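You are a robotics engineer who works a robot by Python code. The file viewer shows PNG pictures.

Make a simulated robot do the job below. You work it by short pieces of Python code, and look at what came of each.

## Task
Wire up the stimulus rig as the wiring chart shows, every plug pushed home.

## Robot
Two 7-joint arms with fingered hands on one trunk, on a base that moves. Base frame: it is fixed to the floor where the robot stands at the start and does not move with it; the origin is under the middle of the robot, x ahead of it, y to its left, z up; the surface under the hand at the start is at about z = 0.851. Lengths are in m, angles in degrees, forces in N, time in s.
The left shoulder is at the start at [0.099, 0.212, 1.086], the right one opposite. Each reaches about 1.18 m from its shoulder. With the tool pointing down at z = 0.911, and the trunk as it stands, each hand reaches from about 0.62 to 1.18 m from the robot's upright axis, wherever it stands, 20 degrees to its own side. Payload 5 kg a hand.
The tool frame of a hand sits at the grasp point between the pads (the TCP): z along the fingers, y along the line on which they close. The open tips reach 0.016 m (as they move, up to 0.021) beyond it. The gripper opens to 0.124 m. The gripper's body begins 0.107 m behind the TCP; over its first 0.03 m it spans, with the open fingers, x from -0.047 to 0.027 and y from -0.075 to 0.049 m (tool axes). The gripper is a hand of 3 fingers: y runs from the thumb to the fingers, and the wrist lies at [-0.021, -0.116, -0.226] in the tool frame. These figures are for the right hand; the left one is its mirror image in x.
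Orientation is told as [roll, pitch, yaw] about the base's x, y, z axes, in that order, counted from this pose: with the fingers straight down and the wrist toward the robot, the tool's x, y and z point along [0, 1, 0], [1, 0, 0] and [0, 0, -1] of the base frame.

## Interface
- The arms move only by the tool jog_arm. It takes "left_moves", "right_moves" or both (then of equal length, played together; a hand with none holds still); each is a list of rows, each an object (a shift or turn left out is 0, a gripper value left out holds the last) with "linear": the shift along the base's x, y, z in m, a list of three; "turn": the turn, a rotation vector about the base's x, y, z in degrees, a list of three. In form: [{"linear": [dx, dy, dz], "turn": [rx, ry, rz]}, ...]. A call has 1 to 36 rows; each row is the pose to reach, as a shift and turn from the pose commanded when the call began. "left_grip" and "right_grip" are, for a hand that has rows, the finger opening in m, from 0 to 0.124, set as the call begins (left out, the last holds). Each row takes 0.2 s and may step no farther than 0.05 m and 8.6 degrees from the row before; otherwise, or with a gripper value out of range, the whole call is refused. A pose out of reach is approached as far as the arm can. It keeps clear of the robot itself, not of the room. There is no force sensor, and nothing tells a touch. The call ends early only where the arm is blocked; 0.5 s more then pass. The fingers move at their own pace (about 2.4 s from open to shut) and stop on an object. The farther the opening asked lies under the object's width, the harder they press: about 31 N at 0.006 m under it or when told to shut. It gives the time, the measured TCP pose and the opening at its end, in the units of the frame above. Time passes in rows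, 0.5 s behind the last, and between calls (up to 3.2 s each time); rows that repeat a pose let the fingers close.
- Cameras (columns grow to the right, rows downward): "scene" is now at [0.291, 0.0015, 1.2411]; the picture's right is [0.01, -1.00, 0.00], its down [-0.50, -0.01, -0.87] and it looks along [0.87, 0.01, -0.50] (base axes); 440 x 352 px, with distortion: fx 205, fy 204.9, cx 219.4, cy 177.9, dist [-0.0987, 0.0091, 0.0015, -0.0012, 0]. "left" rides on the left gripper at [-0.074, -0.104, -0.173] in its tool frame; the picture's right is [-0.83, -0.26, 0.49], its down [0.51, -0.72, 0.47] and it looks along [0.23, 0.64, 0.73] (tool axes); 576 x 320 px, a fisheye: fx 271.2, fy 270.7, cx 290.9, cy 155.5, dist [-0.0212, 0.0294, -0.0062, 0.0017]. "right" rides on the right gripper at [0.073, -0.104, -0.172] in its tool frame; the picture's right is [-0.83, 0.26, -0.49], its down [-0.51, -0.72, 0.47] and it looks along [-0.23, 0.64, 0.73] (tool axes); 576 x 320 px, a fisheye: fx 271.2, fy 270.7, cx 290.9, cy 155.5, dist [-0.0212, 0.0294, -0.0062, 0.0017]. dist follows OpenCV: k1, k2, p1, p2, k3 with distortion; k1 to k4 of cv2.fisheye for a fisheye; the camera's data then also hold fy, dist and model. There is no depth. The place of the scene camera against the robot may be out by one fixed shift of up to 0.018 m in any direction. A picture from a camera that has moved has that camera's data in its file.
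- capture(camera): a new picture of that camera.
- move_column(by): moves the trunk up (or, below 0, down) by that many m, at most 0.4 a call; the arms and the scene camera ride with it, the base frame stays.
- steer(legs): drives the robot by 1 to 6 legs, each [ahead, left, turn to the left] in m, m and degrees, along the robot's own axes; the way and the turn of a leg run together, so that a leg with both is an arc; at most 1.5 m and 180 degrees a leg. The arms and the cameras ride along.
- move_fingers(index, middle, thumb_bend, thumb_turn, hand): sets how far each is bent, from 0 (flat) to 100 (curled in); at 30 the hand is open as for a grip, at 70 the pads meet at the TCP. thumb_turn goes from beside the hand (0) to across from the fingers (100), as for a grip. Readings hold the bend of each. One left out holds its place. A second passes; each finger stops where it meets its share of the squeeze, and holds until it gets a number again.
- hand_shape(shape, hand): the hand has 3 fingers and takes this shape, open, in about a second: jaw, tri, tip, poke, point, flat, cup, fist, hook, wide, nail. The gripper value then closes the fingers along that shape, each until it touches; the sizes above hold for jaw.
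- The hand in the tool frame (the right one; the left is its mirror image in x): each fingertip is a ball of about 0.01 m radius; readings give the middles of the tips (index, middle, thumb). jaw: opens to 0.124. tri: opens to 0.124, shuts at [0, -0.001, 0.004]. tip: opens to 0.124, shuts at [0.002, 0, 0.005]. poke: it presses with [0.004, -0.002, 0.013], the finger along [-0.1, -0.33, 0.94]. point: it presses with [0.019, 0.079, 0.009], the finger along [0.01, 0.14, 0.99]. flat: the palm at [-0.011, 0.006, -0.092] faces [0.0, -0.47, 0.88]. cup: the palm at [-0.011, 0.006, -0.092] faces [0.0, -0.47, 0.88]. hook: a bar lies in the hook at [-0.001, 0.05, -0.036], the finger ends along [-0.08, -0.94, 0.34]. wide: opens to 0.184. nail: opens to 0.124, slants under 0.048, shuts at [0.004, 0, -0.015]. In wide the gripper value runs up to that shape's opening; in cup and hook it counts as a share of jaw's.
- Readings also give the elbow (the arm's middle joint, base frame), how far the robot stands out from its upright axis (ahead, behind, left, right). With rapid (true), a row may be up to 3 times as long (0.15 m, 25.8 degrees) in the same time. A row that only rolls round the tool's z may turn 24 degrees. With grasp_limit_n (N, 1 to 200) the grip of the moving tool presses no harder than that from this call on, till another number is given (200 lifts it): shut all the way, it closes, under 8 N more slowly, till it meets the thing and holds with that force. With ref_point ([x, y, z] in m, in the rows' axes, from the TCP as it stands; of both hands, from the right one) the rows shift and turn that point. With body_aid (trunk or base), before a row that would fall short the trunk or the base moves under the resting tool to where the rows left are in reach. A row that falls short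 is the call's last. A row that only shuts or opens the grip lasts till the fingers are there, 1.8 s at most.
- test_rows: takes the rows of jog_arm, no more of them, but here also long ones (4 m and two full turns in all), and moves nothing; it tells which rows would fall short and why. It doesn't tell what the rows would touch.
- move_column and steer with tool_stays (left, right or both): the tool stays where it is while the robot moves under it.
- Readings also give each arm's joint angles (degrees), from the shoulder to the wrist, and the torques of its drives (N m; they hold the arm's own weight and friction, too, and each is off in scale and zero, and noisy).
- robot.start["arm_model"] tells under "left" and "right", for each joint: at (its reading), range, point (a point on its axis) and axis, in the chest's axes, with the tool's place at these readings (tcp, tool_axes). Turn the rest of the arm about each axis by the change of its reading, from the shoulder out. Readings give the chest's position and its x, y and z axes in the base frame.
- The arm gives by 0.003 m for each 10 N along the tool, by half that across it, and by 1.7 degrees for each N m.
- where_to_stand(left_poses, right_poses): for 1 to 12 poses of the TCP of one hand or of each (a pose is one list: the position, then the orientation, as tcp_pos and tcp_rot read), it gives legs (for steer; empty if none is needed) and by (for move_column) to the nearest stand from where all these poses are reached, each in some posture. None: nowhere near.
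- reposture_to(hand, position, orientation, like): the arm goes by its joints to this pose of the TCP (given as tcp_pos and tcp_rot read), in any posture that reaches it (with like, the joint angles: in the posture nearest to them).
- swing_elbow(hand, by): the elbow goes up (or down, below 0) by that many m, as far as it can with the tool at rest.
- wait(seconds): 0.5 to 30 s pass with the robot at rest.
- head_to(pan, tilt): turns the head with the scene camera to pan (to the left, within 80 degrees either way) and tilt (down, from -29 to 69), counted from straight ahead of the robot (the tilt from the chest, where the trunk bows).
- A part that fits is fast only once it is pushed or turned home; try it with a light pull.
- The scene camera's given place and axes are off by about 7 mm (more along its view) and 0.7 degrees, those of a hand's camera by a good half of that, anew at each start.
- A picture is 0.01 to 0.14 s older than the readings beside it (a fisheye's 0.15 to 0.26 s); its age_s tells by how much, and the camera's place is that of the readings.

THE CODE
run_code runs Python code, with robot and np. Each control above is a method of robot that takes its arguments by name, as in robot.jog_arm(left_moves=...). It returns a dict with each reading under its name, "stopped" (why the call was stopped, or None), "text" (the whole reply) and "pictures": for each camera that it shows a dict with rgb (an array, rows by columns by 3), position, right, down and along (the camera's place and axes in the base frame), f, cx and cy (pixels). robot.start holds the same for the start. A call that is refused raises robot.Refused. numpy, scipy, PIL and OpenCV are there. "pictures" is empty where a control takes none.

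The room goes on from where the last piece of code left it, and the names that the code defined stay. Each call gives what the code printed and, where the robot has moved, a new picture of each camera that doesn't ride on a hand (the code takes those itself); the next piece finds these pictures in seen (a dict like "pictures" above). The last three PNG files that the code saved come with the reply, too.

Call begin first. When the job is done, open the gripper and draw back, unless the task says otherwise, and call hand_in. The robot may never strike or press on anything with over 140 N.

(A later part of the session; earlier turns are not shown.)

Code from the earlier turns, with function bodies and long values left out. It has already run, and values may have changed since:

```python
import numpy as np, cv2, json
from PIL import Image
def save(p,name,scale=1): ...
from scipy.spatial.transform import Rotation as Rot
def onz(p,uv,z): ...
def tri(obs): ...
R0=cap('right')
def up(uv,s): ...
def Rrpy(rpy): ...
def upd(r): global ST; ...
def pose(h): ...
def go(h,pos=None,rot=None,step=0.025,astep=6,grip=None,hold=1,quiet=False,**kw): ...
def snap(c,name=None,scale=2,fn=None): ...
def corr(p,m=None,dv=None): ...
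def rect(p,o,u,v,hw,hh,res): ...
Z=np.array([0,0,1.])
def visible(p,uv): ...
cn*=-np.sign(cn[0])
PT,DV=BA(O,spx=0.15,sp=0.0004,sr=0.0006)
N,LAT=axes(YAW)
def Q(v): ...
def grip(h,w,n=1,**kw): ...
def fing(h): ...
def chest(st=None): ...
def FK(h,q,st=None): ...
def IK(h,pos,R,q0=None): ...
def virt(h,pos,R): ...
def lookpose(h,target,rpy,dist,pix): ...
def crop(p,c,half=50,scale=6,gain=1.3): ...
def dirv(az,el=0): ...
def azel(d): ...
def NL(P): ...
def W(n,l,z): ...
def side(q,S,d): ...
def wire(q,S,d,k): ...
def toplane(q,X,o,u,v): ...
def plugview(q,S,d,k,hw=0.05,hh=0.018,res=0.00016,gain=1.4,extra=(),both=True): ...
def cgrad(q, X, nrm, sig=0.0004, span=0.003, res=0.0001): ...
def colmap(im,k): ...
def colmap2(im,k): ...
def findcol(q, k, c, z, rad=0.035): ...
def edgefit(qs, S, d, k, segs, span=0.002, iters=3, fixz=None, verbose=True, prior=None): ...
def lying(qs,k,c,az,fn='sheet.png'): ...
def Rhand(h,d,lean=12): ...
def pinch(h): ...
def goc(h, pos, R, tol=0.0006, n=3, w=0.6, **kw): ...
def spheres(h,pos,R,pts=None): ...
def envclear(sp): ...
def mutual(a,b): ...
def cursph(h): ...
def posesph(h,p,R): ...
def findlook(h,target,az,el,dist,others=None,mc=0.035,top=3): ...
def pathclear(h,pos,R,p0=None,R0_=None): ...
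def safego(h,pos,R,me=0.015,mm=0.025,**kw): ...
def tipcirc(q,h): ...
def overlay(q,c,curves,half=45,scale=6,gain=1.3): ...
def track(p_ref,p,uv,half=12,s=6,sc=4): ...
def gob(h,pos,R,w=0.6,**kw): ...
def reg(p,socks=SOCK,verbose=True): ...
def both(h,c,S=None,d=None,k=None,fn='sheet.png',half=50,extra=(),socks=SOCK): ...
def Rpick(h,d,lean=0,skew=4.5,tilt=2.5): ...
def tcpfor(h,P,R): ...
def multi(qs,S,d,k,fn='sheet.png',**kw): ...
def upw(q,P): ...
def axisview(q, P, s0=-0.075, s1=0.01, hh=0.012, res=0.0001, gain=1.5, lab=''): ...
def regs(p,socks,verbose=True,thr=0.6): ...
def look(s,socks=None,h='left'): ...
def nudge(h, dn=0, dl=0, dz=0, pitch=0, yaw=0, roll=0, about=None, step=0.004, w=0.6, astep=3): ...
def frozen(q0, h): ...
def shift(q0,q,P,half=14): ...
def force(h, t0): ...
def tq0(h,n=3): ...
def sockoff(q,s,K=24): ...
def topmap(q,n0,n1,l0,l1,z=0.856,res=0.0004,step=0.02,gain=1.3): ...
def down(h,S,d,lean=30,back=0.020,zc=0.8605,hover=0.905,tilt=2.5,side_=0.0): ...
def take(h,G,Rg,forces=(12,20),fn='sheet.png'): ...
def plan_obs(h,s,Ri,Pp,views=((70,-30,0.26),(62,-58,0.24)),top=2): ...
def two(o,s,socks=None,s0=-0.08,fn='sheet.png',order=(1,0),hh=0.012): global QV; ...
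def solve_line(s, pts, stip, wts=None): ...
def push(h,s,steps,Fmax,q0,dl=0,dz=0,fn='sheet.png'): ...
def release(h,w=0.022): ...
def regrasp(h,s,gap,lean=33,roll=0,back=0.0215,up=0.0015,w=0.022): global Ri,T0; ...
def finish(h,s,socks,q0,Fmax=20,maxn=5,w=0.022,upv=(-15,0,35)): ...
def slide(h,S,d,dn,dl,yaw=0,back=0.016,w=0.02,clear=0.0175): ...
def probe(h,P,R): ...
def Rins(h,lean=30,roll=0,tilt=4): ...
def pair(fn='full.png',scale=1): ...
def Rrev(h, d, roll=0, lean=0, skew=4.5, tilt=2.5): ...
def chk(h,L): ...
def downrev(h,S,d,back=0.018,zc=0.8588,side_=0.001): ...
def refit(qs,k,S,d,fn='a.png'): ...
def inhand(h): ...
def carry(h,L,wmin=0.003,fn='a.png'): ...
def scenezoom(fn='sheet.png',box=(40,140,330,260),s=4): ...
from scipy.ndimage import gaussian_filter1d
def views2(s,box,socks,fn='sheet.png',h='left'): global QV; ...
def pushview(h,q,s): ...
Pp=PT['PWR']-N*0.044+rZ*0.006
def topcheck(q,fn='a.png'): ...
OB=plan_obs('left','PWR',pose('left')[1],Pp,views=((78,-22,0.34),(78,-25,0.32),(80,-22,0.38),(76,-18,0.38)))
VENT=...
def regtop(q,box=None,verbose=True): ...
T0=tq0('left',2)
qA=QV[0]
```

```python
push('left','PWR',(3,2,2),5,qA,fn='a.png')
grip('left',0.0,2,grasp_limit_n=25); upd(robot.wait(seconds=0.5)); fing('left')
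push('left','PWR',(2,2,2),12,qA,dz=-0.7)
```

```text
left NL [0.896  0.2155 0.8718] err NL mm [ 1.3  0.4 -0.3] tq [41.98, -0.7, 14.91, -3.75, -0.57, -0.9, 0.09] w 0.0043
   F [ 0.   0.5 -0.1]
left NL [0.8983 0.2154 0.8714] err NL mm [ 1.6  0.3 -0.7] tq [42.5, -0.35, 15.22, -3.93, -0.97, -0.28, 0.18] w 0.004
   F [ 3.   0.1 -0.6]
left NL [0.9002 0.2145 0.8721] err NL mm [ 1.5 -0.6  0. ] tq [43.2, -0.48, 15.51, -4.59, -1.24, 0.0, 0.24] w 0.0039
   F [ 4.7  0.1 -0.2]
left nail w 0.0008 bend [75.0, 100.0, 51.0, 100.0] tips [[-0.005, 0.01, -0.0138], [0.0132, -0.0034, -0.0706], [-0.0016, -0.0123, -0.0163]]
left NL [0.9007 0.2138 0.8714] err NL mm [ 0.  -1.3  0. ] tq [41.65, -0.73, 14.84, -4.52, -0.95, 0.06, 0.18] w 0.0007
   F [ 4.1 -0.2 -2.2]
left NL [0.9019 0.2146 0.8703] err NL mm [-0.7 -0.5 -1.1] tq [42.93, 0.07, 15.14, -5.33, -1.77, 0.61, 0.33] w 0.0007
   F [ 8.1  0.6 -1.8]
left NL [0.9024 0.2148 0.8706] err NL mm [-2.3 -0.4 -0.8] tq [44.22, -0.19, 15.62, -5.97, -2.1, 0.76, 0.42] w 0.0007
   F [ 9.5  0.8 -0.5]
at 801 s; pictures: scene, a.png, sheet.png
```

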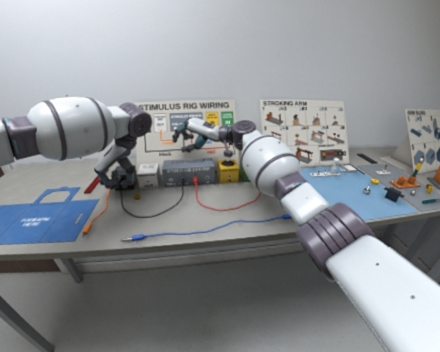

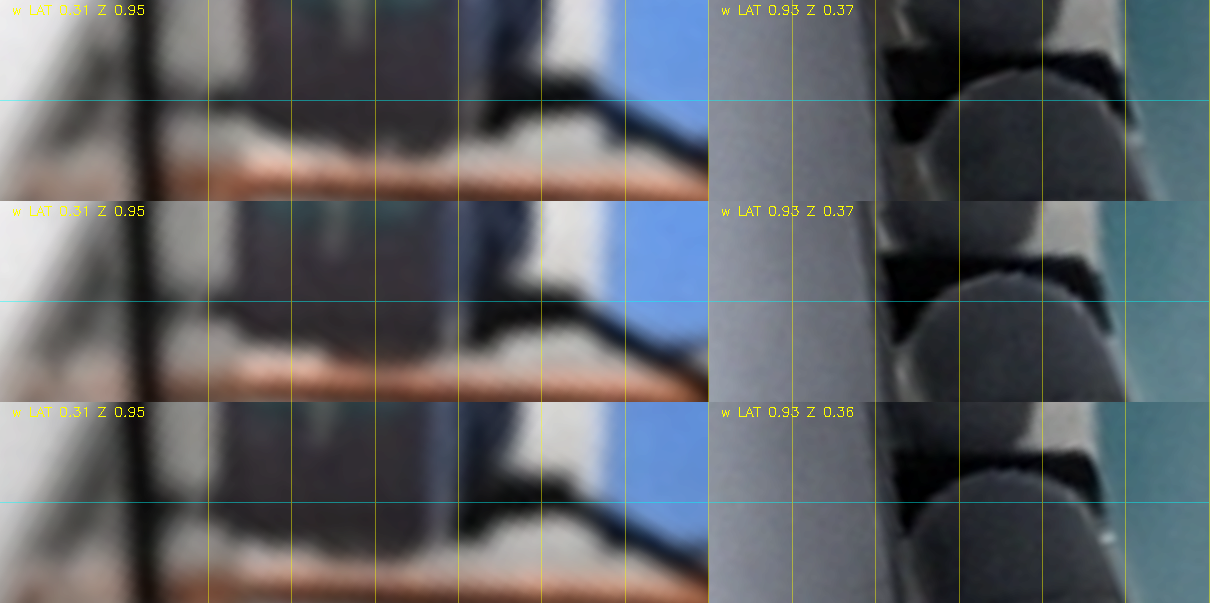

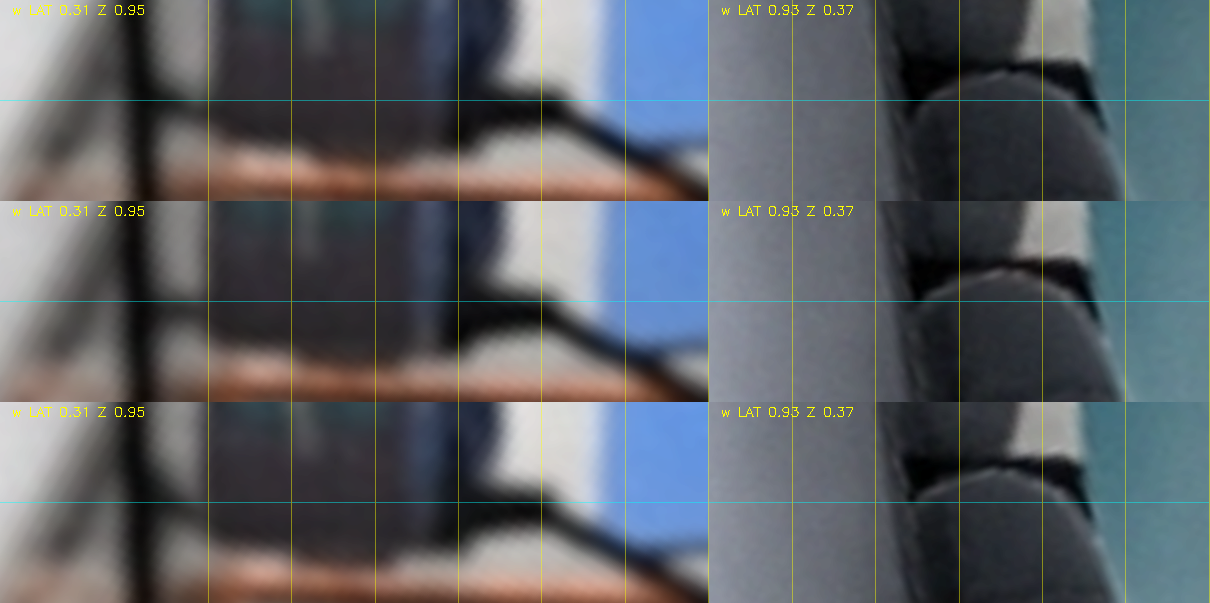

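```python
def regrip_rel(h,dn,dl,dz,w=0.019):
    global T0
    F=force(h,T0); nudge(h,-max(F[0],0)*0.35,step=0.002)
    release(h,w); upd(robot.wait(seconds=0.5))
    nudge(h,dn,dl,dz,step=0.002); T0=tq0(h,2)
regrip_rel('left',-3,0,-4.5)
views2('PWR','PWR',['WHT','TRIG'],fn='a.png')
```

```text
left NL [0.9022 0.2145 0.8707] err NL mm [ 0.9 -0.6 -0.7] tq [43.01, -0.84, 15.14, -4.93, -1.27, -0.06, 0.2] w 0.0007
left nail w 0.0201 bend [72.0, 93.0, 50.0, 100.0] tips [[-0.0045, 0.0204, -0.0142], [0.0136, -0.0048, -0.0574], [-0.0032, -0.0212, -0.0157]]
left NL [0.8989 0.2161 0.8658] err NL mm [ 0.6  1.  -1.1] tq [42.37, -0.97, 14.9, -3.65, -0.54, -0.83, 0.03] w 0.0201
   WHT score 0.91 [-0.68 -1.7 ]
   TRIG score 0.88 [-1.34 -1.55]
  top [('WHT', 1), ('PWR', 1), ('PWR', -1)] shift l,z mm [ 2.68 -0.31] res [ 0.16  0.16 -0.33]
at 808 s; pictures: scene, a.png
```

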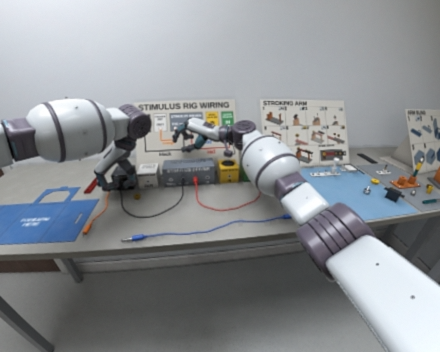

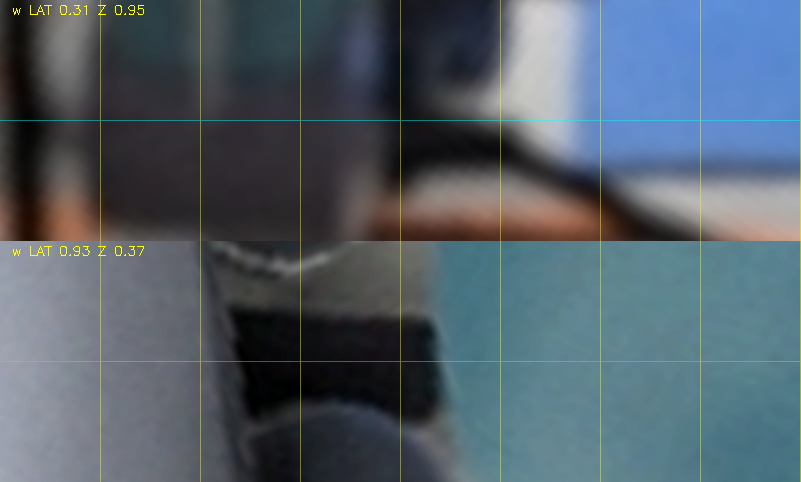

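```python
qA=QV[0]
nudge('left',-1,0,0)
grip('left',0.0,3,grasp_limit_n=30); upd(robot.wait(seconds=1)); fing('left'); print(force('left',T0))
push('left','PWR',(0.1,2,2,2,2),14,qA,dz=1.0)
```

```text
left NL [0.8977 0.2158 0.866 ] err NL mm [ 0.3  0.7 -0.9] tq [42.03, -1.07, 14.91, -3.51, -0.51, -0.81, 0.07] w 0.0201
left nail w 0.0052 bend [75.0, 100.0, 50.0, 100.0] tips [[-0.0066, 0.0103, -0.0146], [0.013, -0.0034, -0.0707], [-0.0015, -0.0148, -0.0173]]
[-0.2  0.  -0.2]
left NL [0.8982 0.216  0.8669] err NL mm [ 0.7  0.9 -1. ] tq [43.1, -0.34, 15.47, -3.4, -0.59, -0.79, 0.06] w 0.0047
   F [ 0.4 -0.   0.9]
left NL [0.8984 0.2155 0.8674] err NL mm [-1.   0.3 -0.5] tq [43.65, -1.66, 16.29, -3.47, -0.75, -0.09, 0.1] w 0.0044
   F [ 2.9 -1.7  0.9]
left NL [0.8995 0.2163 0.8671] err NL mm [-2.   1.2 -0.8] tq [45.01, -1.48, 16.69, -4.97, -1.79, 1.05, 0.32] w 0.0043
   F [ 9.4 -1.5  0.5]
left NL [0.9002 0.2152 0.868 ] err NL mm [-3.3  0.1  0.1] tq [46.03, -1.74, 17.19, -5.64, -2.24, 1.63, 0.43] w 0.0044
   F [12.5 -1.8  0.7]
left NL [0.9019 0.2149 0.868 ] err NL mm [-3.6 -0.3  0.1] tq [45.46, -1.0, 16.31, -5.24, -1.95, 0.93, 0.33] w 0.0043
   F [ 9.5 -0.6  0.7]
at 819 s; pictures: scene, sheet.png
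```

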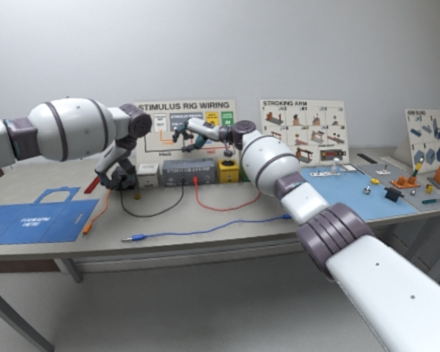

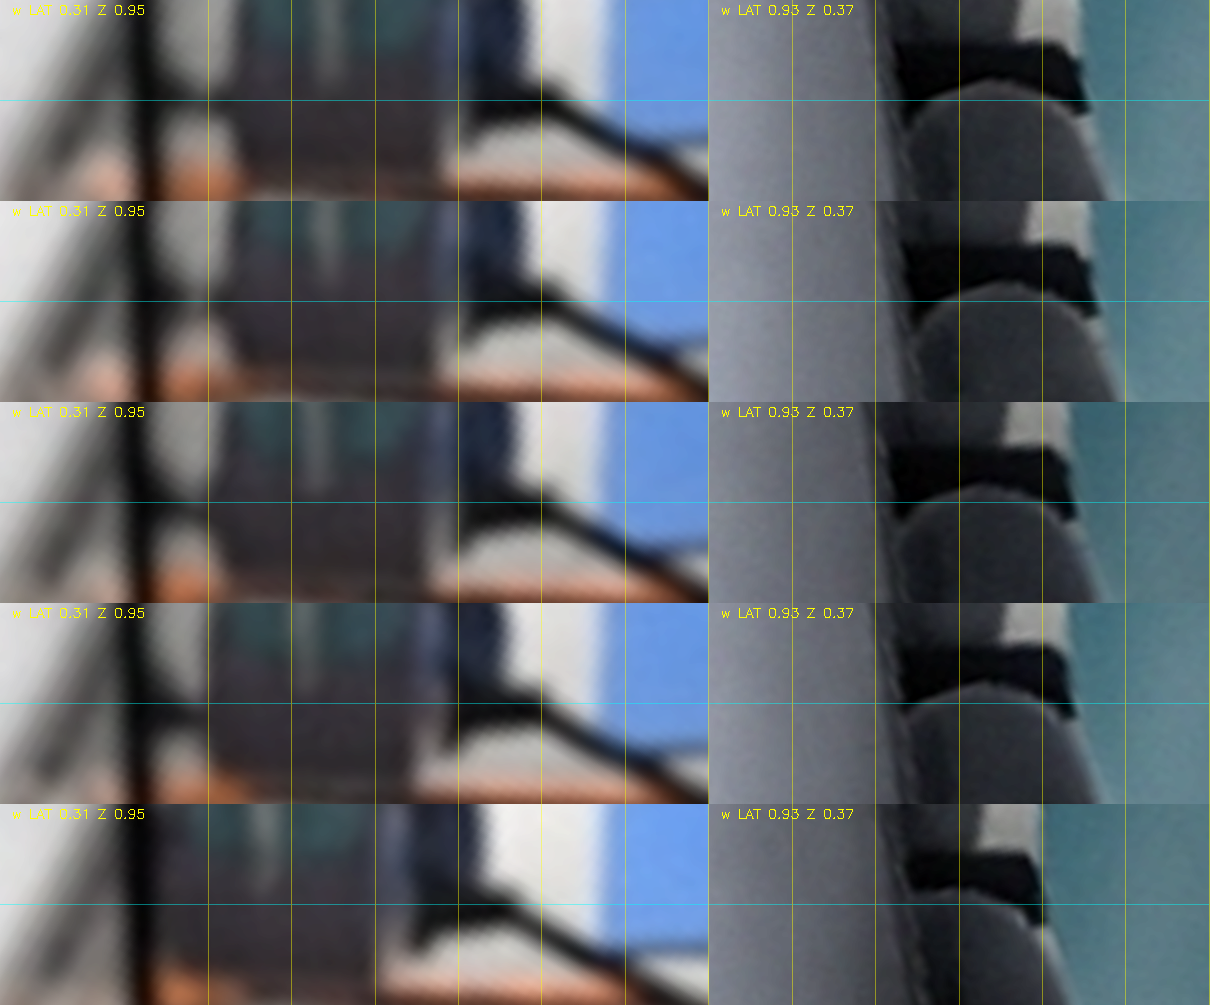

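```python
finish('left','PWR',['WHT','TRIG'],qA,Fmax=16,maxn=3,w=0.019,upv=(-25,3,38))
q=regtop(corr(snap('left',scale=0))); Image.fromarray(axisview(q,PT['PWR'],s0=-0.07,gain=2.0)).save('a.png')
```

```text
left NL [0.9024 0.2149 0.8681] err NL mm [-5.1 -0.3  0.2] tq [46.58, -0.15, 16.99, -6.86, -2.85, 1.68, 0.57] w 0.0043
   F [14.4  0.2  0.9]
left NL [0.9058 0.2156 0.8668] err NL mm [-3.6  0.4 -1.1] tq [46.93, -1.41, 17.07, -6.96, -2.88, 1.91, 0.49] w 0.0042
   F [15.1 -0.5  1.1]
left NL [0.9074 0.2156 0.8678] err NL mm [-4.1  0.5 -0.1] tq [46.69, -0.51, 16.83, -7.22, -3.23, 2.56, 0.57] w 0.0042
   F [18.1 -0.5 -0.6]
left NL [0.9074 0.2147 0.8678] err NL mm [ 1.  -0.4 -0.1] tq [45.16, -3.18, 16.75, -4.46, -1.37, 0.94, 0.18] w 0.0042
   F [ 7.8 -2.7  1. ]
left NL [0.9034 0.215  0.8689] err NL mm [ 0.2 -0.1  1. ] tq [42.31, -2.65, 15.24, -2.1, 0.27, -1.06, -0.18] w 0.0043
   F [-3.  -2.2  0.7]
moved back mm [-3.9 -0.6  1.1]
left NL [0.9062 0.2152 0.868 ] err NL mm [-0.   0.1  0.1] tq [44.39, -3.04, 16.69, -3.39, -0.82, 0.6, 0.06] w 0.0039
   F [ 5.2 -3.4  0.7]
left NL [0.9078 0.2149 0.8676] err NL mm [-0.4 -0.3 -0.3] tq [45.31, -3.21, 16.99, -3.82, -1.36, 1.34, 0.2] w 0.0038
   F [ 9.  -3.7  0.6]
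left NL [0.9084 0.2149 0.8677] err NL mm [-1.9 -0.3 -0.2] tq [46.55, -3.28, 17.65, -4.84, -2.04, 2.15, 0.33] w 0.0036
   F [13.4 -3.9  0.7]
left NL [0.9079 0.2149 0.8677] err NL mm [ 1.7 -0.2 -0.2] tq [45.01, -3.57, 16.76, -3.9, -1.16, 0.9, 0.12] w 0.0036
left nail w 0.0196 bend [72.0, 93.0, 50.0, 100.0] tips [[-0.0046, 0.0194, -0.0148], [0.0128, -0.0043, -0.0569], [-0.0025, -0.0199, -0.0156]]
left NL [0.9044 0.2139 0.8713] err NL mm [ 1.2 -1.3 -0.6] tq [42.16, -0.92, 14.91, -3.39, -0.52, -0.77, 0.04] w 0.0198
left NL [0.8799 0.2181 0.9112] err NL mm [ 1.7 -0.   1.3] tq [40.85, -1.74, 15.49, -3.42, -0.5, -0.83, 0.03] w 0.0198
   WHT score 0.93 [ 0.83 -1.43]
   TRIG score 0.88 [ 0.72 -1.6 ]
  top [('WHT', 1), ('PWR', 1), ('PWR', -1)] shift l,z mm [1.2  0.12] res [ 0.2   0.16 -0.37]
at 838 s; pictures: scene, sheet.png, a.png
```

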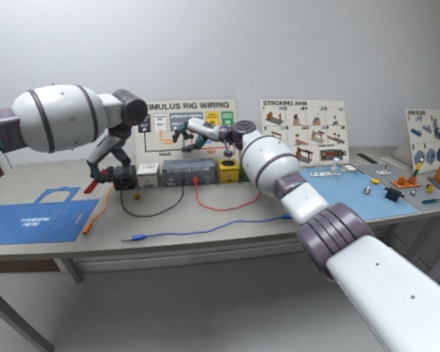

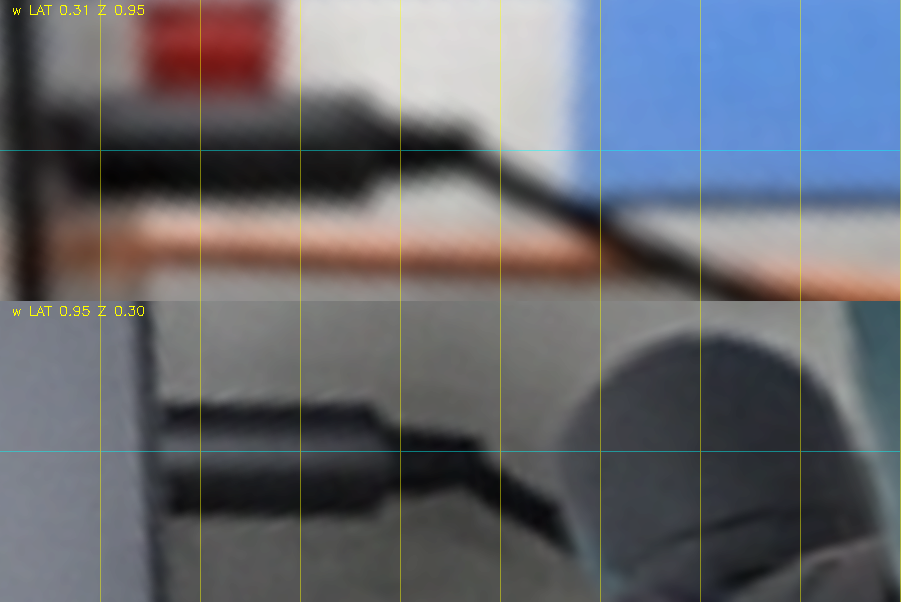

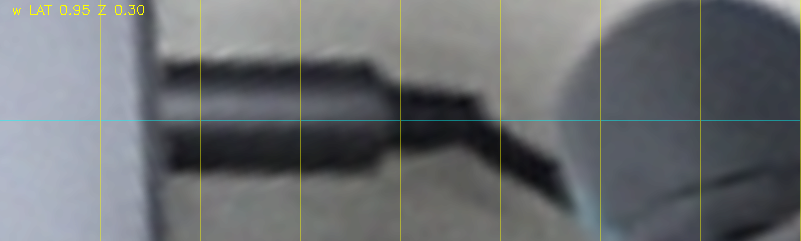

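```python
safego('right',W(0.97,-0.12,1.01),[-10,-45,65],quiet=True)
safego('right',W(0.85,-0.30,1.0),[0,-20,30],quiet=True)
go('right',W(0.74,-0.33,0.94),[0,0,10],quiet=True)
go('left',W(0.80,0.22,0.95),Rrpy([0,0,60]),quiet=True)
go('left',W(0.70,0.21,0.93),Rrpy([0,0,5]),quiet=True); upd(robot.wait(seconds=1))
qL=reg(snap('left',scale=0),['WHT','TRIG','B']); qR=reg(snap('right',scale=0),['B','YEL'])
Image.fromarray(topmap(qL,0.63,0.94,-0.2,0.25)).save('sheet.png')
Image.fromarray(topmap(qR,0.63,0.94,-0.40,0.05)).save('b.png')
S,d=lying([qL],'blue',W(0.668,0.116,0),102,'a.png')
```

```text
left reg ['WHT', 'TRIG'] [ 0.4 -0.2  0.2] [-0.02 -0.02  0.01] res [ 0.07 -0.01 -0.07 -0.02]
right reg ['B', 'YEL'] [ 0.2 -0.7  0.3] [ 0.01 -0.01 -0.03] res [-0.05 -0.06  0.09  0.07]
S [0.6457 0.2303 0.8567] NL [0.6731 0.13   0.8567] az,el [106.3   0. ] [(-0.0065, np.float64(0.1)), (-0.014, np.float64(0.0)), (-0.0215, np.float64(-0.1)), ('end', 0, np.float64(-0.5)), ('end', -0.028, np.float64(-0.5))]
at 850 s; pictures: scene, sheet.png, b.png, a.png
```

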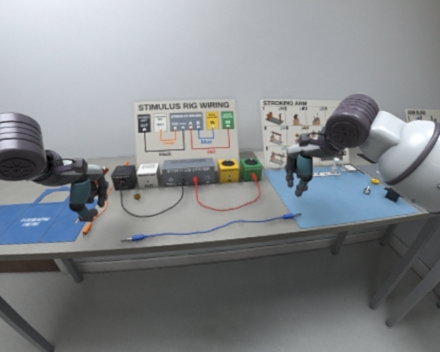

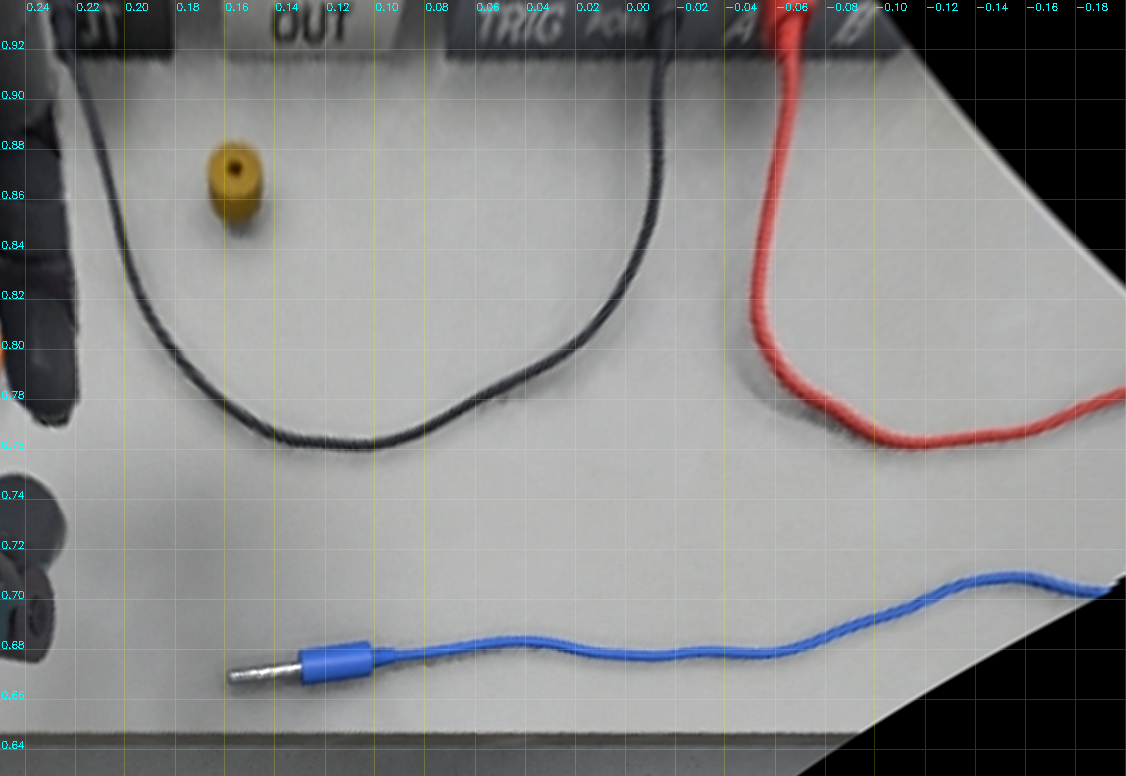

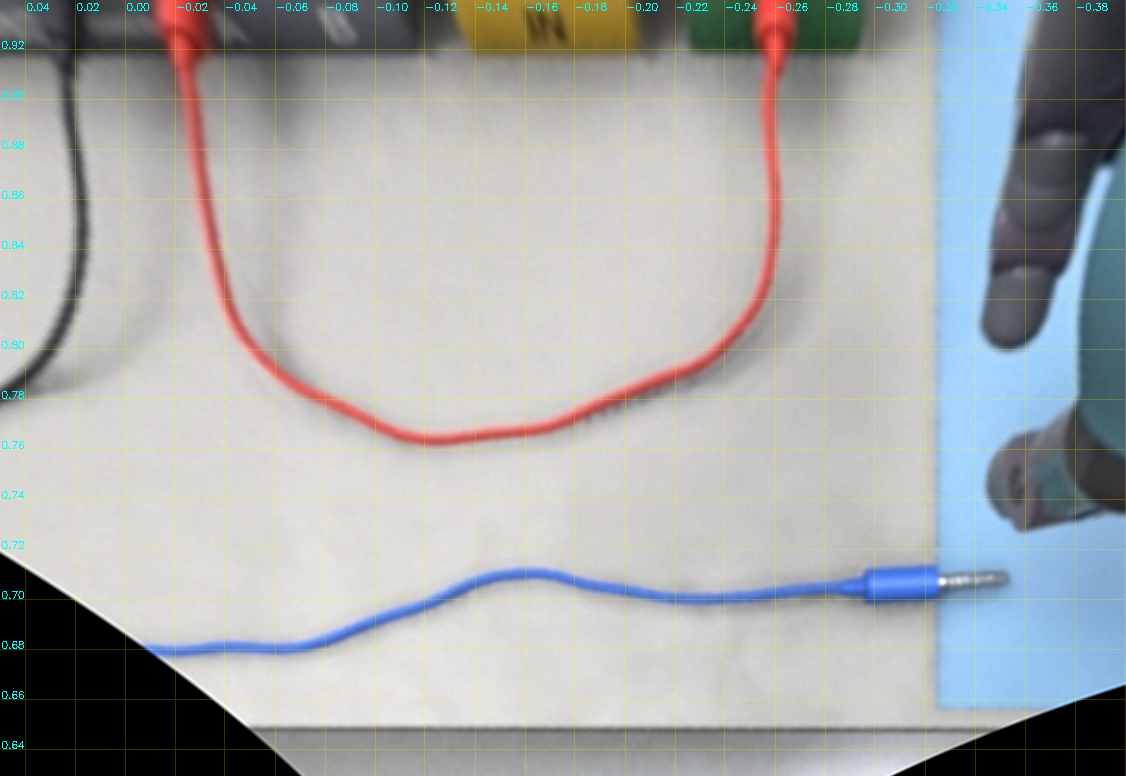

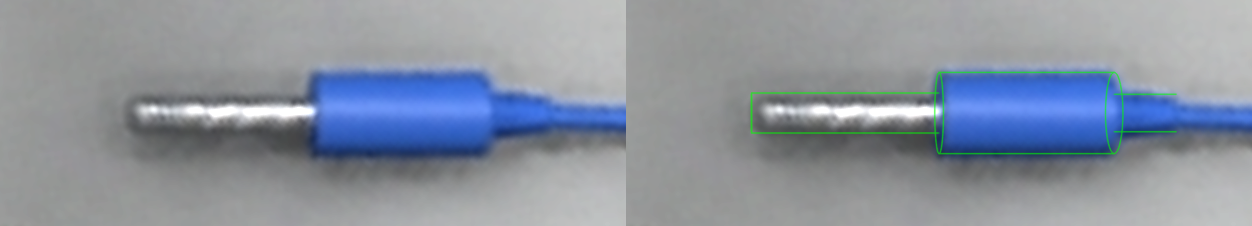

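```python
SbL,dbL=S,d
S,d=lying([qR],'blue',W(0.706,-0.311,0),-80,'a.png')
go('right',W(0.70,-0.58,1.05),[0,-5,0],quiet=True)
release('left',0.022)
Rg=Rrev('left',d); G=S-0.020*d; Ri=Rrev('left',N,-10)
chk('left',[(W(0.74,0.0,0.95),Rrpy([0,0,10])),(tcpfor('left',np.r_[G[:2],0.91],Rg),Rg),(tcpfor('left',np.r_[G[:2],0.859],Rg),Rg),(tcpfor('left',W(0.78,-0.23,0.91),Rg),Rrev('left',dirv(-35),-5)),(tcpfor('left',W(0.84,-0.17,0.90),Ri),Ri),(tcpfor('left',W(0.905,-0.17,0.884),Ri),Ri)])
safego('left',W(0.74,0.0,0.95),[0,0,10],quiet=True)
gob('left',tcpfor('left',np.r_[G[:2],0.912],Rg),Rg,w=1.0)
q=corr(snap('left',scale=0)); S2,d2=refit([q],'blue',S,d,'b.png')
if np.linalg.norm(S2-S)<0.004:
    G,Rg=downrev('left',S2,d2,back=0.020,zc=0.858,side_=0.001)
    q=corr(snap('left',scale=0)); Image.fromarray(overlay(q,G,[(tipcirc(q,'left'),(255,255,0)),(wire(q,S2,d2,'blue'),(0,255,0))],60,5,1.7)).save('sheet.png')
```

```text
S [ 0.7482 -0.2132  0.8567] NL [ 0.7074 -0.3239  0.8567] az,el [-77.1  -0. ] [(-0.0065, np.float64(0.0)), (-0.014, np.float64(0.0)), (-0.0215, np.float64(0.0)), ('end', 0, np.float64(-0.7)), ('end', -0.028, np.float64(-0.5))]
left nail w 0.0219 bend [72.0, 93.0, 50.0, 100.0] tips [[-0.0054, 0.0209, -0.015], [0.0128, -0.0043, -0.0569], [-0.0029, -0.0221, -0.0176]]
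[ 0.74 -0.    0.95] [ 0.  0. 10.] err 0.0000 [ 146.   44. -107.  118.   65.  -78.   89.] elbow [0.4425 0.5167 1.2373]
[ 0.7086 -0.2992  0.8951] [ 0. -2. 17.] err 0.0000 [ 138.    5. -105.   96.   64.  -88.  110.] elbow [0.5613 0.2212 1.2182]
[ 0.7086 -0.2992  0.8441] [ 0. -2. 17.] err 0.0000 [ 135.    5. -108.   95.   61.  -86.  112.] elbow [0.5666 0.2156 1.1905]
[ 0.7827 -0.2252  0.8951] [ 0.  2. 59.] err 0.0000 [ 135.    5. -103.   79.   77. -104.  130.] elbow [0.5665 0.2181 1.1912]
[ 0.8355 -0.1696  0.8848] [  1.   7. 103.] err 0.0000 [ 130.    4.  -99.   60.   88. -113.  156.] elbow [0.5711 0.2115 1.153 ]
[ 0.9005 -0.1696  0.8688] [  1.   7. 103.] err 0.0000 [ 128.   -3. -101.   40.   84. -110.  143.] elbow [0.5684 0.1523 1.1365]
every row is in reach
left NL [ 0.7079 -0.2995  0.8992] err mm [-0.6 -0.4  2.1] deg [-0.   0.1 -0.1] tq [38.99, 4.83, 16.18, -5.32, -1.02, -0.37, 0.07]
S [ 0.7474 -0.2153  0.8567] NL [ 0.7063 -0.3259  0.8567] az,el [-78.9   0. ] [(-0.0065, np.float64(0.0)), (-0.014, np.float64(0.0)), (-0.0215, np.float64(0.1)), ('end', 0, np.float64(-0.7)), ('end', -0.028, np.float64(-0.7))]
left NL [ 0.71   -0.3027  0.8673] err mm [ 1.  -1.4 -2.8] deg [-0.2  0.2  0.4] tq [39.24, 4.51, 16.23, -4.81, -0.96, -0.41, 0.06]
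left NL [ 0.7106 -0.3021  0.8513] err mm [ 1.5 -0.7 -1.8] deg [-0.   0.1  0.4] tq [39.92, 3.93, 16.12, -4.52, -0.97, -0.41, 0.09]
left NL [ 0.7112 -0.3026  0.8457] err mm [ 2.2 -1.1 -1.4] deg [-0.   0.1  0.4] tq [39.16, 4.18, 16.16, -4.36, -0.96, -0.4, 0.08]
   F [-0.1  0.  -0.1]
left NL [ 0.7096 -0.3021  0.8455] err mm [ 0.5 -0.9  0.4] deg [0.  0.2 0.4] tq [37.91, 3.81, 15.12, -4.47, -0.78, -0.38, 0.01]
   F [ 0.3  0.1 -2.2]
left NL [ 0.7099 -0.302   0.8454] err mm [ 0.8 -0.7  2.3] deg [-0.1  0.3  0.4] tq [36.11, 3.82, 13.78, -4.44, -0.68, -0.03, 0.06]
   F [ 1.5 -1.4 -5.7]
left nail w 0.0224 bend [72.0, 93.0, 50.0, 100.0] tips [[-0.0054, 0.0209, -0.015], [0.0128, -0.0043, -0.0569], [-0.0029, -0.0221, -0.0176]]
at 869 s; pictures: scene, a.png, b.png, sheet.png
```

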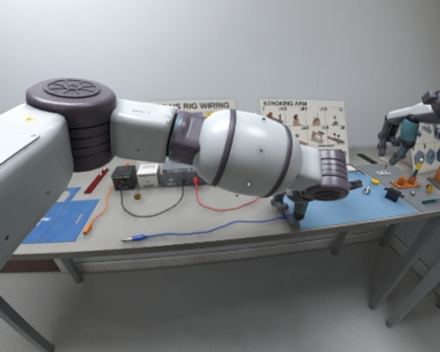

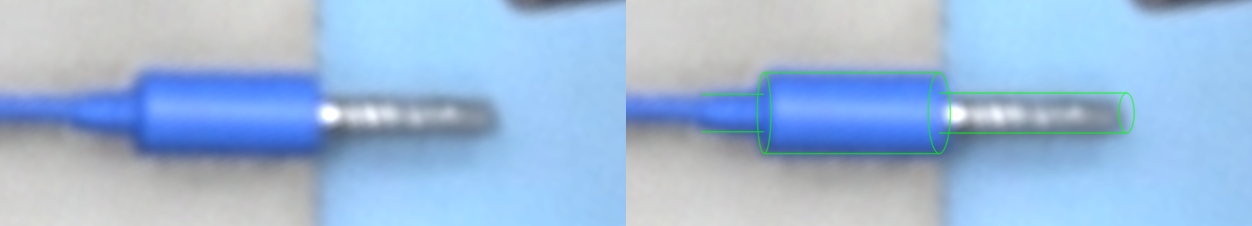

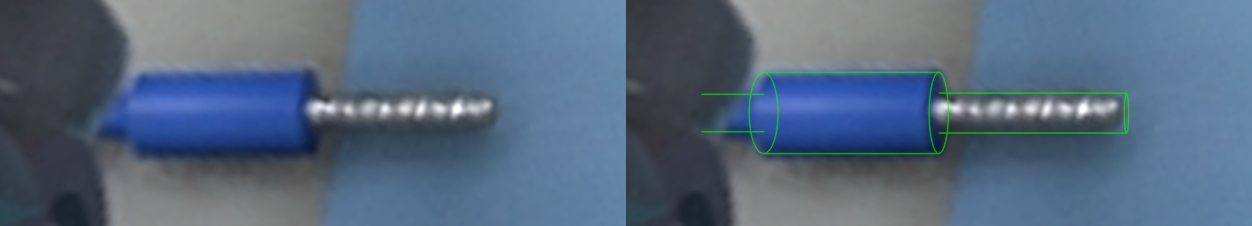

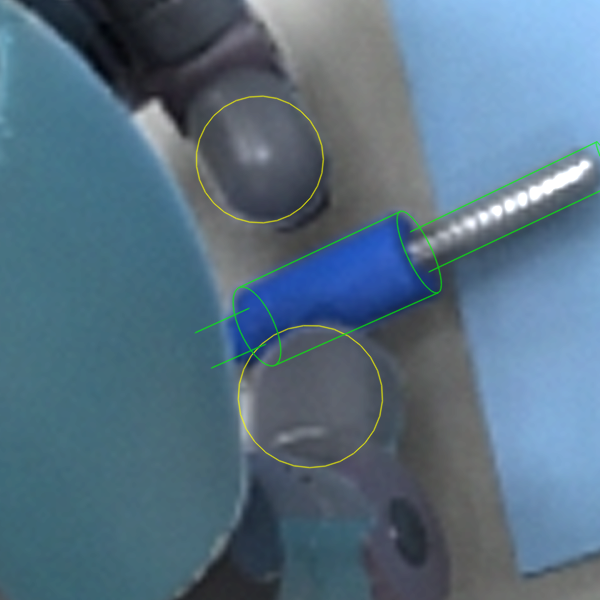

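```python
gob('left',tcpfor('left',np.r_[G[:2],0.859],Rg),Rg,step=0.004)
take('left',G,Rg,(10,),fn='a.png')
rZ=Rot.from_rotvec(np.radians(-10)*N).apply(Z); Pp=PT['YEL']-N*0.063+rZ*0.004
carry('left',[(W(0.75,-0.295,0.905),Rrev('left',dirv(-65),-2)),(W(0.80,-0.265,0.912),Rrev('left',dirv(-40),-5)),(W(0.83,-0.215,0.912),Rrev('left',dirv(-10),-8)),(W(0.85,-0.172,0.90),Ri),(Pp,Ri)],fn='b.png')
scenezoom()
OB=plan_obs('left','YEL',Ri,Pp,views=((72,-22,0.32),(72,-22,0.28),(74,-18,0.32)))
```

```text
left NL [ 0.7097 -0.3017  0.8455] err mm [ 0.6 -0.5  1.4] deg [-0.1  0.3  0.4] tq [36.94, 2.85, 14.46, -4.29, -0.71, -0.22, 0.07]
left nail w 0.0098 bend [74.0, 100.0, 50.0, 100.0] tips [[-0.0067, 0.0134, -0.0143], [0.0133, -0.0032, -0.0688], [-0.0026, -0.0172, -0.017]]
left NL [ 0.71   -0.3008  0.8545] err mm [0.7 0.5 0.4] deg [-0.   0.1  0.3] tq [39.6, 3.63, 16.37, -4.34, -1.0, -0.36, 0.07]
left nail w 0.0095 bend [74.0, 100.0, 50.0, 100.0] tips [[-0.0067, 0.0134, -0.0143], [0.0133, -0.0032, -0.0688], [-0.0026, -0.0172, -0.017]]
left nail w 0.0068 bend [74.0, 100.0, 50.0, 100.0] tips [[-0.0061, 0.0129, -0.0139], [0.0128, -0.0022, -0.0709], [-0.0032, -0.0146, -0.0164]]
left NL [ 0.7089 -0.303   0.8697] err mm [-0.  -1.9 -1.4] deg [-0.   0.1  0.3] tq [39.06, 3.39, 16.26, -4.59, -0.98, -0.38, 0.07]
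left nail w 0.0068 bend [74.0, 100.0, 50.0, 100.0] tips [[-0.0061, 0.0129, -0.0139], [0.0128, -0.0022, -0.0709], [-0.0032, -0.0146, -0.0164]]
left NL [ 0.752  -0.2919  0.8905] err mm [ 1.2 -1.8  0.5] deg [-0.1 -0.  -0.1] tq [41.52, 3.47, 15.94, -4.76, -0.98, -0.42, 0.07]
   w 0.0068 [134.5, 3.9, -102.1, 86.3, 65.7, -93.3, 111.9]
left NL [ 0.7987 -0.2593  0.8955] err mm [ 0.2  1.2 -1.4] deg [ 0.2 -0.1 -0. ] tq [43.63, 3.54, 14.78, -4.2, -0.84, -0.62, 0.04]
   w 0.0068 [132.0, 1.7, -99.4, 73.2, 71.2, -103.6, 122.9]
left NL [ 0.8293 -0.2125  0.8971] err mm [3.3 0.7 0.2] deg [ 0.1 -0.  -0. ] tq [45.36, 3.41, 13.22, -4.68, -0.57, -0.88, 0.05]
   w 0.0068 [132.5, 1.0, -101.5, 61.9, 83.7, -109.4, 141.5]
left NL [ 0.8484 -0.1725  0.8841] err mm [ 3.  -0.4 -0.7] deg [0.2 0.1 0.2] tq [46.61, 2.47, 12.39, -4.94, -0.36, -0.99, 0.01]
   w 0.0068 [131.7, 2.4, -103.0, 56.3, 90.9, -110.9, 153.9]
left NL [ 0.8601 -0.1691  0.8701] err mm [3.4 0.4 1.1] deg [ 0.3 -0.   0.2] tq [47.03, 3.6, 11.63, -6.03, -0.41, -0.98, 0.05]
   w 0.0068 [132.4, 1.1, -107.8, 53.6, 93.9, -107.6, 152.0]
view 72 -22 0.32
[-30, -40, 90] [ 1.0736 -0.1694  0.98  ] pix [110.  97.] clear 0.033 0.035 [ 109.   21.  -37.   32.  119.  -69. -100.]
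[-40, -40, 90] [ 1.0916 -0.1881  1.0023] pix [84. 63.] clear 0.032 0.053 [ 106.   24.  -36.   40.  119.  -59. -102.]
view 72 -22 0.28
no pose 3
view 74 -18 0.32
no pose 10
at 889 s; pictures: scene, a.png, b.png, sheet.png
```

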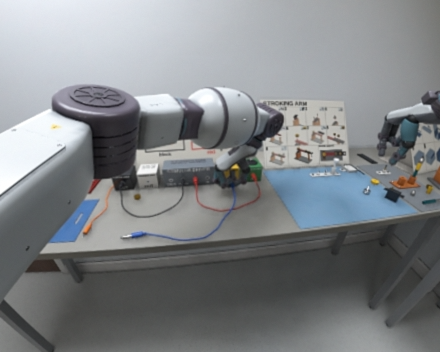

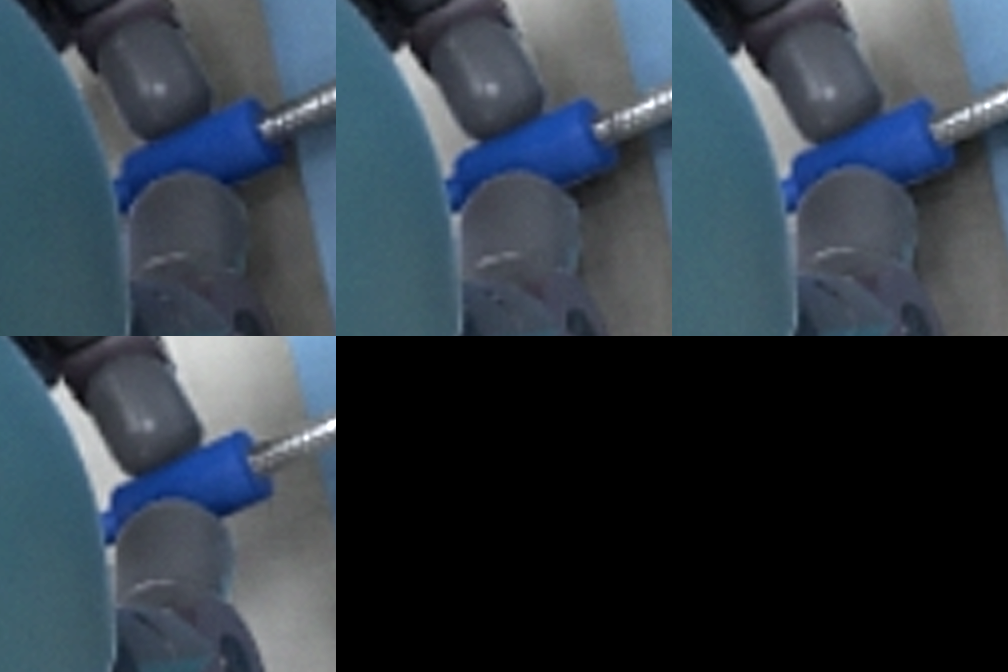

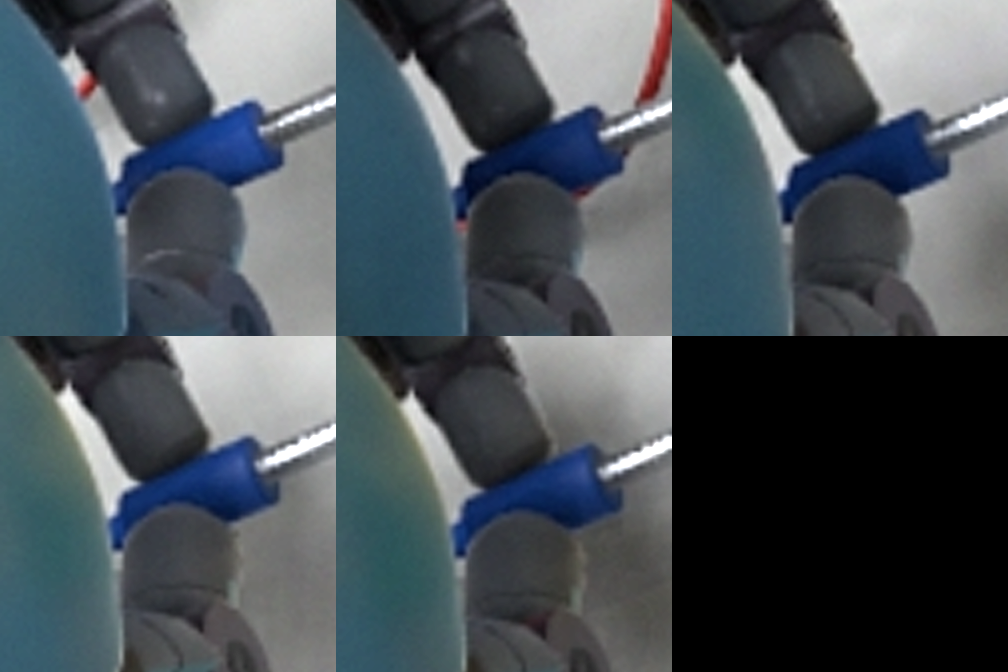

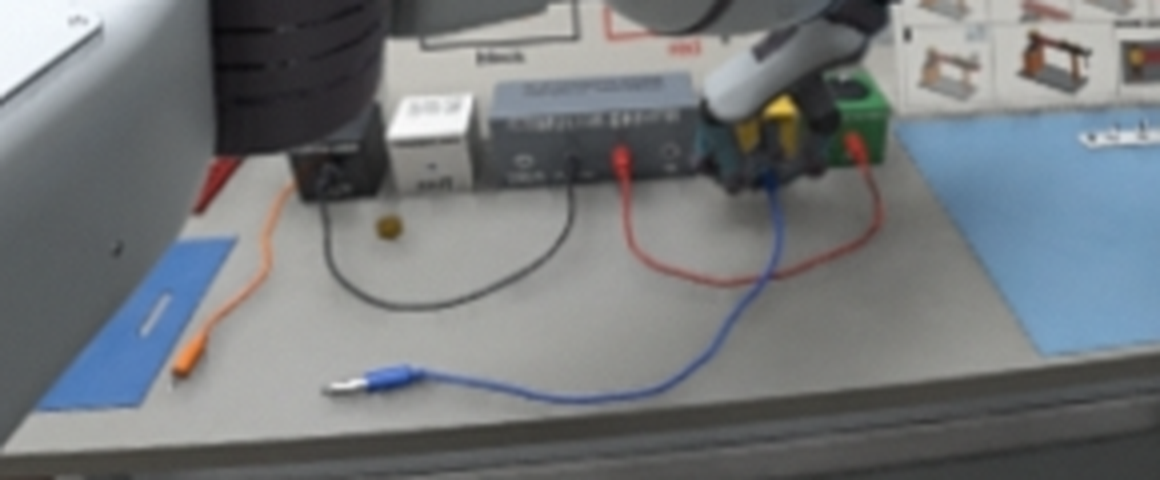

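```python
c_bl=tri([(Q('Rc0'),(286,105)),(Q('Rc8'),(309,81))])[0]; c_tl=tri([(Q('Rc3'),(365,41)),(Q('Rc4'),(355,58))])[0]
print(NL(c_bl),NL(c_tl),NL(onz(Q('Rc0'),(286,105),0.851)), NL(onz(corr(R0|{'hand':'right'}),up((517,345),2),0.851)))
_env=envclear
C2=W(min(c_bl@N,onz(Q('Rc0'),(286,105),0.851)@N),0,0.851)
def envclear(sp):
    l=sp[:,:3]@LAT
    ch=np.hypot(np.maximum((sp[:,:3]-C2)@cn,0),np.maximum(l+0.31,0))-sp[:,3]
    return min(_env(sp),ch.min())
OB=plan_obs('left','YEL',Ri,Pp,views=((62,-22,0.30),(62,-22,0.34),(55,-22,0.30),(68,-22,0.34)))
```

```text
[ 1.0306 -0.3467  0.8419] [ 1.1853 -0.3502  1.1065] [ 1.0202 -0.3434  0.851 ] [ 1.0162 -0.3435  0.851 ]
view 62 -22 0.3
[0, -40, 50] [ 1.0556 -0.202   0.9244] pix [ 90. 118.] clear 0.026 0.083 [ 99.  31. -41.  54. 111. -48. -60.]
[-20, -40, 60] [ 1.0723 -0.2204  0.953 ] pix [73. 69.] clear 0.030 0.079 [ 99.  34. -44.  59. 108. -40. -68.]
view 62 -22 0.34
[20, -40, 30] [ 1.0482 -0.2463  0.9274] pix [ 69. 165.] clear 0.027 0.142 [ 96.  34. -38.  55. 113. -46. -47.]
[10, -40, 40] [ 1.0482 -0.2433  0.9312] pix [ 79. 138.] clear 0.037 0.128 [ 98.  33. -40.  54. 112. -48. -53.]
view 55 -22 0.3
[0, -40, 40] [ 1.0377 -0.2278  0.9244] pix [ 77. 113.] clear 0.030 0.099 [ 96.  39. -47.  67. 103. -34. -44.]
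[-10, -40, 50] [ 1.0391 -0.2211  0.9368] pix [88. 97.] clear 0.043 0.080 [ 97.  38. -47.  68. 105. -35. -52.]
view 68 -22 0.34
[20, -40, 40] [ 1.0616 -0.2197  0.9274] pix [ 87. 166.] clear 0.025 0.122 [103.  26. -37.  36. 117. -60. -60.]
[10, -40, 50] [ 1.0611 -0.2167  0.9312] pix [ 96. 142.] clear 0.028 0.108 [105.  25. -38.  36. 116. -62. -67.]
at 889 s; pictures: none, as the robot has not moved
```

```python
safego('right',W(0.90,-0.46,0.99),[5,-30,30],quiet=True)
safego('right',*OB[1][1],quiet=True); upd(robot.wait(seconds=1.2))
def regbox(q,s):
    # side edges of a shaker's top
    l0=PT[s]@LAT; res=0.0001; o=[]
    for sg in (1,-1):
        im,uv=rect(q,W(0.945,l0+sg*0.035,0.914),sg*LAT,N,0.006,0.008,res)
        g=np.linalg.norm(gaussian_filter1d(im.astype(float).mean(0),4,axis=0,order=1),axis=1); o.append(sg*(np.argmax(g)-60)*res)
    print('  edges mm',np.round(np.array(o)*1000,2)); return o
BOX=None
QV={0:look('YEL',['YEL','B'],'right'),1:regtop(corr(snap('left',scale=0)))}
regbox(QV[1],'YEL')
Image.fromarray(np.vstack([axisview(QV[i],PT['YEL'],s0=-0.08,gain=1.5) for i in (0,1)]+[axisview(QV[1],PT['GRN'],s0=-0.08)])).save('sheet.png')
pair(scale=1.3)
```

```text
YEL score 0.80 [-0.43 -0.24]
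   B score 0.70 [-0.19 -0.15]
  top [('DRV', -1)] shift l,z mm [2.22 0.31] res [-0.01]
  edges mm [-1.4  0.4]
at 895 s; pictures: scene, sheet.png, full.png
```

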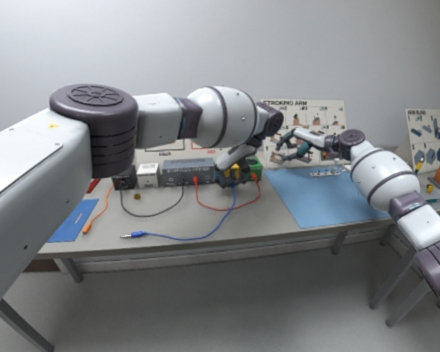

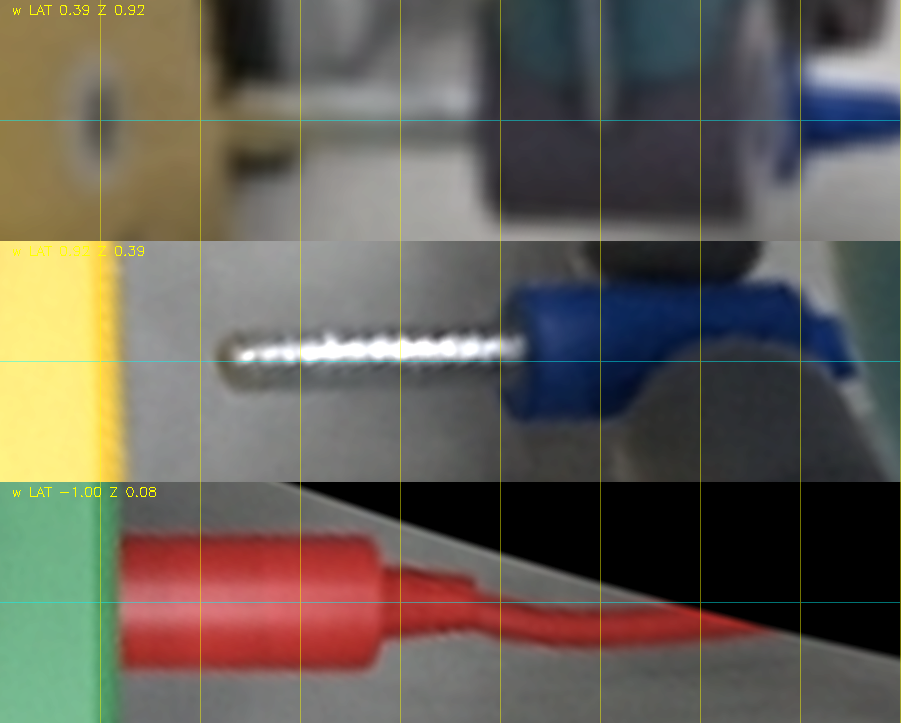

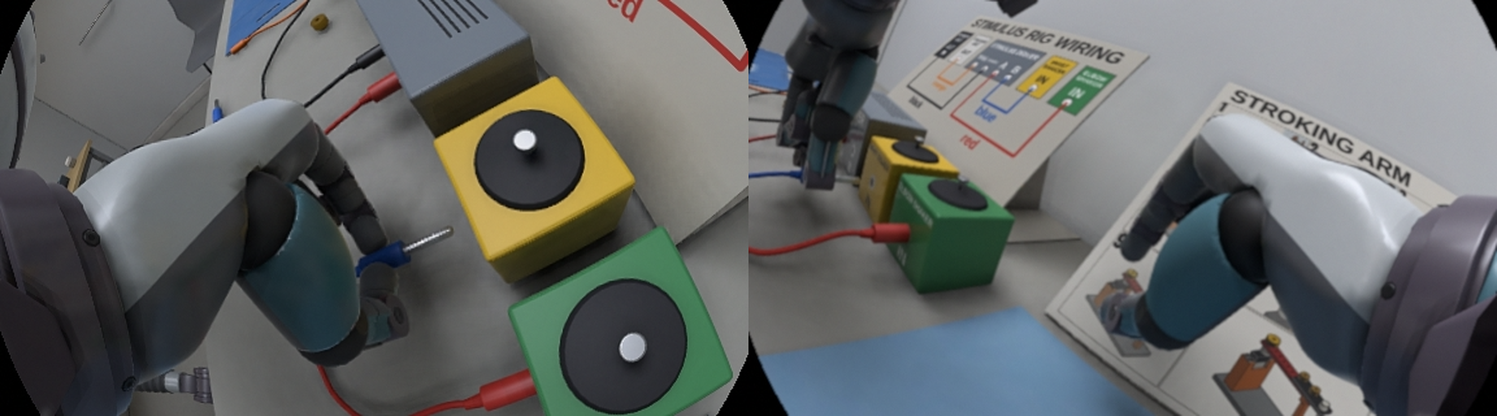

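```python
nudge('left',9,0,0,yaw=1.3,about=PT['YEL']-N*0.012)
QV={0:look('YEL',['B'],'right'),1:regtop(corr(snap('left',scale=0)))}
Image.fromarray(np.vstack([axisview(QV[i],PT['YEL'],s0=-0.08,gain=1.5) for i in (0,1)]+[axisview(QV[1],PT['GRN'],s0=-0.08)])).save('sheet.png')
T0=tq0('left',2); qA=QV[0]; BOX='DRV'
```

```text
left NL [ 0.8675 -0.1721  0.8686] err NL mm [ 1.8 -1.8 -0.4] tq [47.42, 3.42, 11.1, -6.05, -0.38, -0.94, 0.04] w 0.0068
   B score 0.74 [ 0.03 -0.03]
  top [('DRV', -1)] shift l,z mm [-0.6  -0.08] res [0.]
at 897 s; pictures: scene, sheet.png
```

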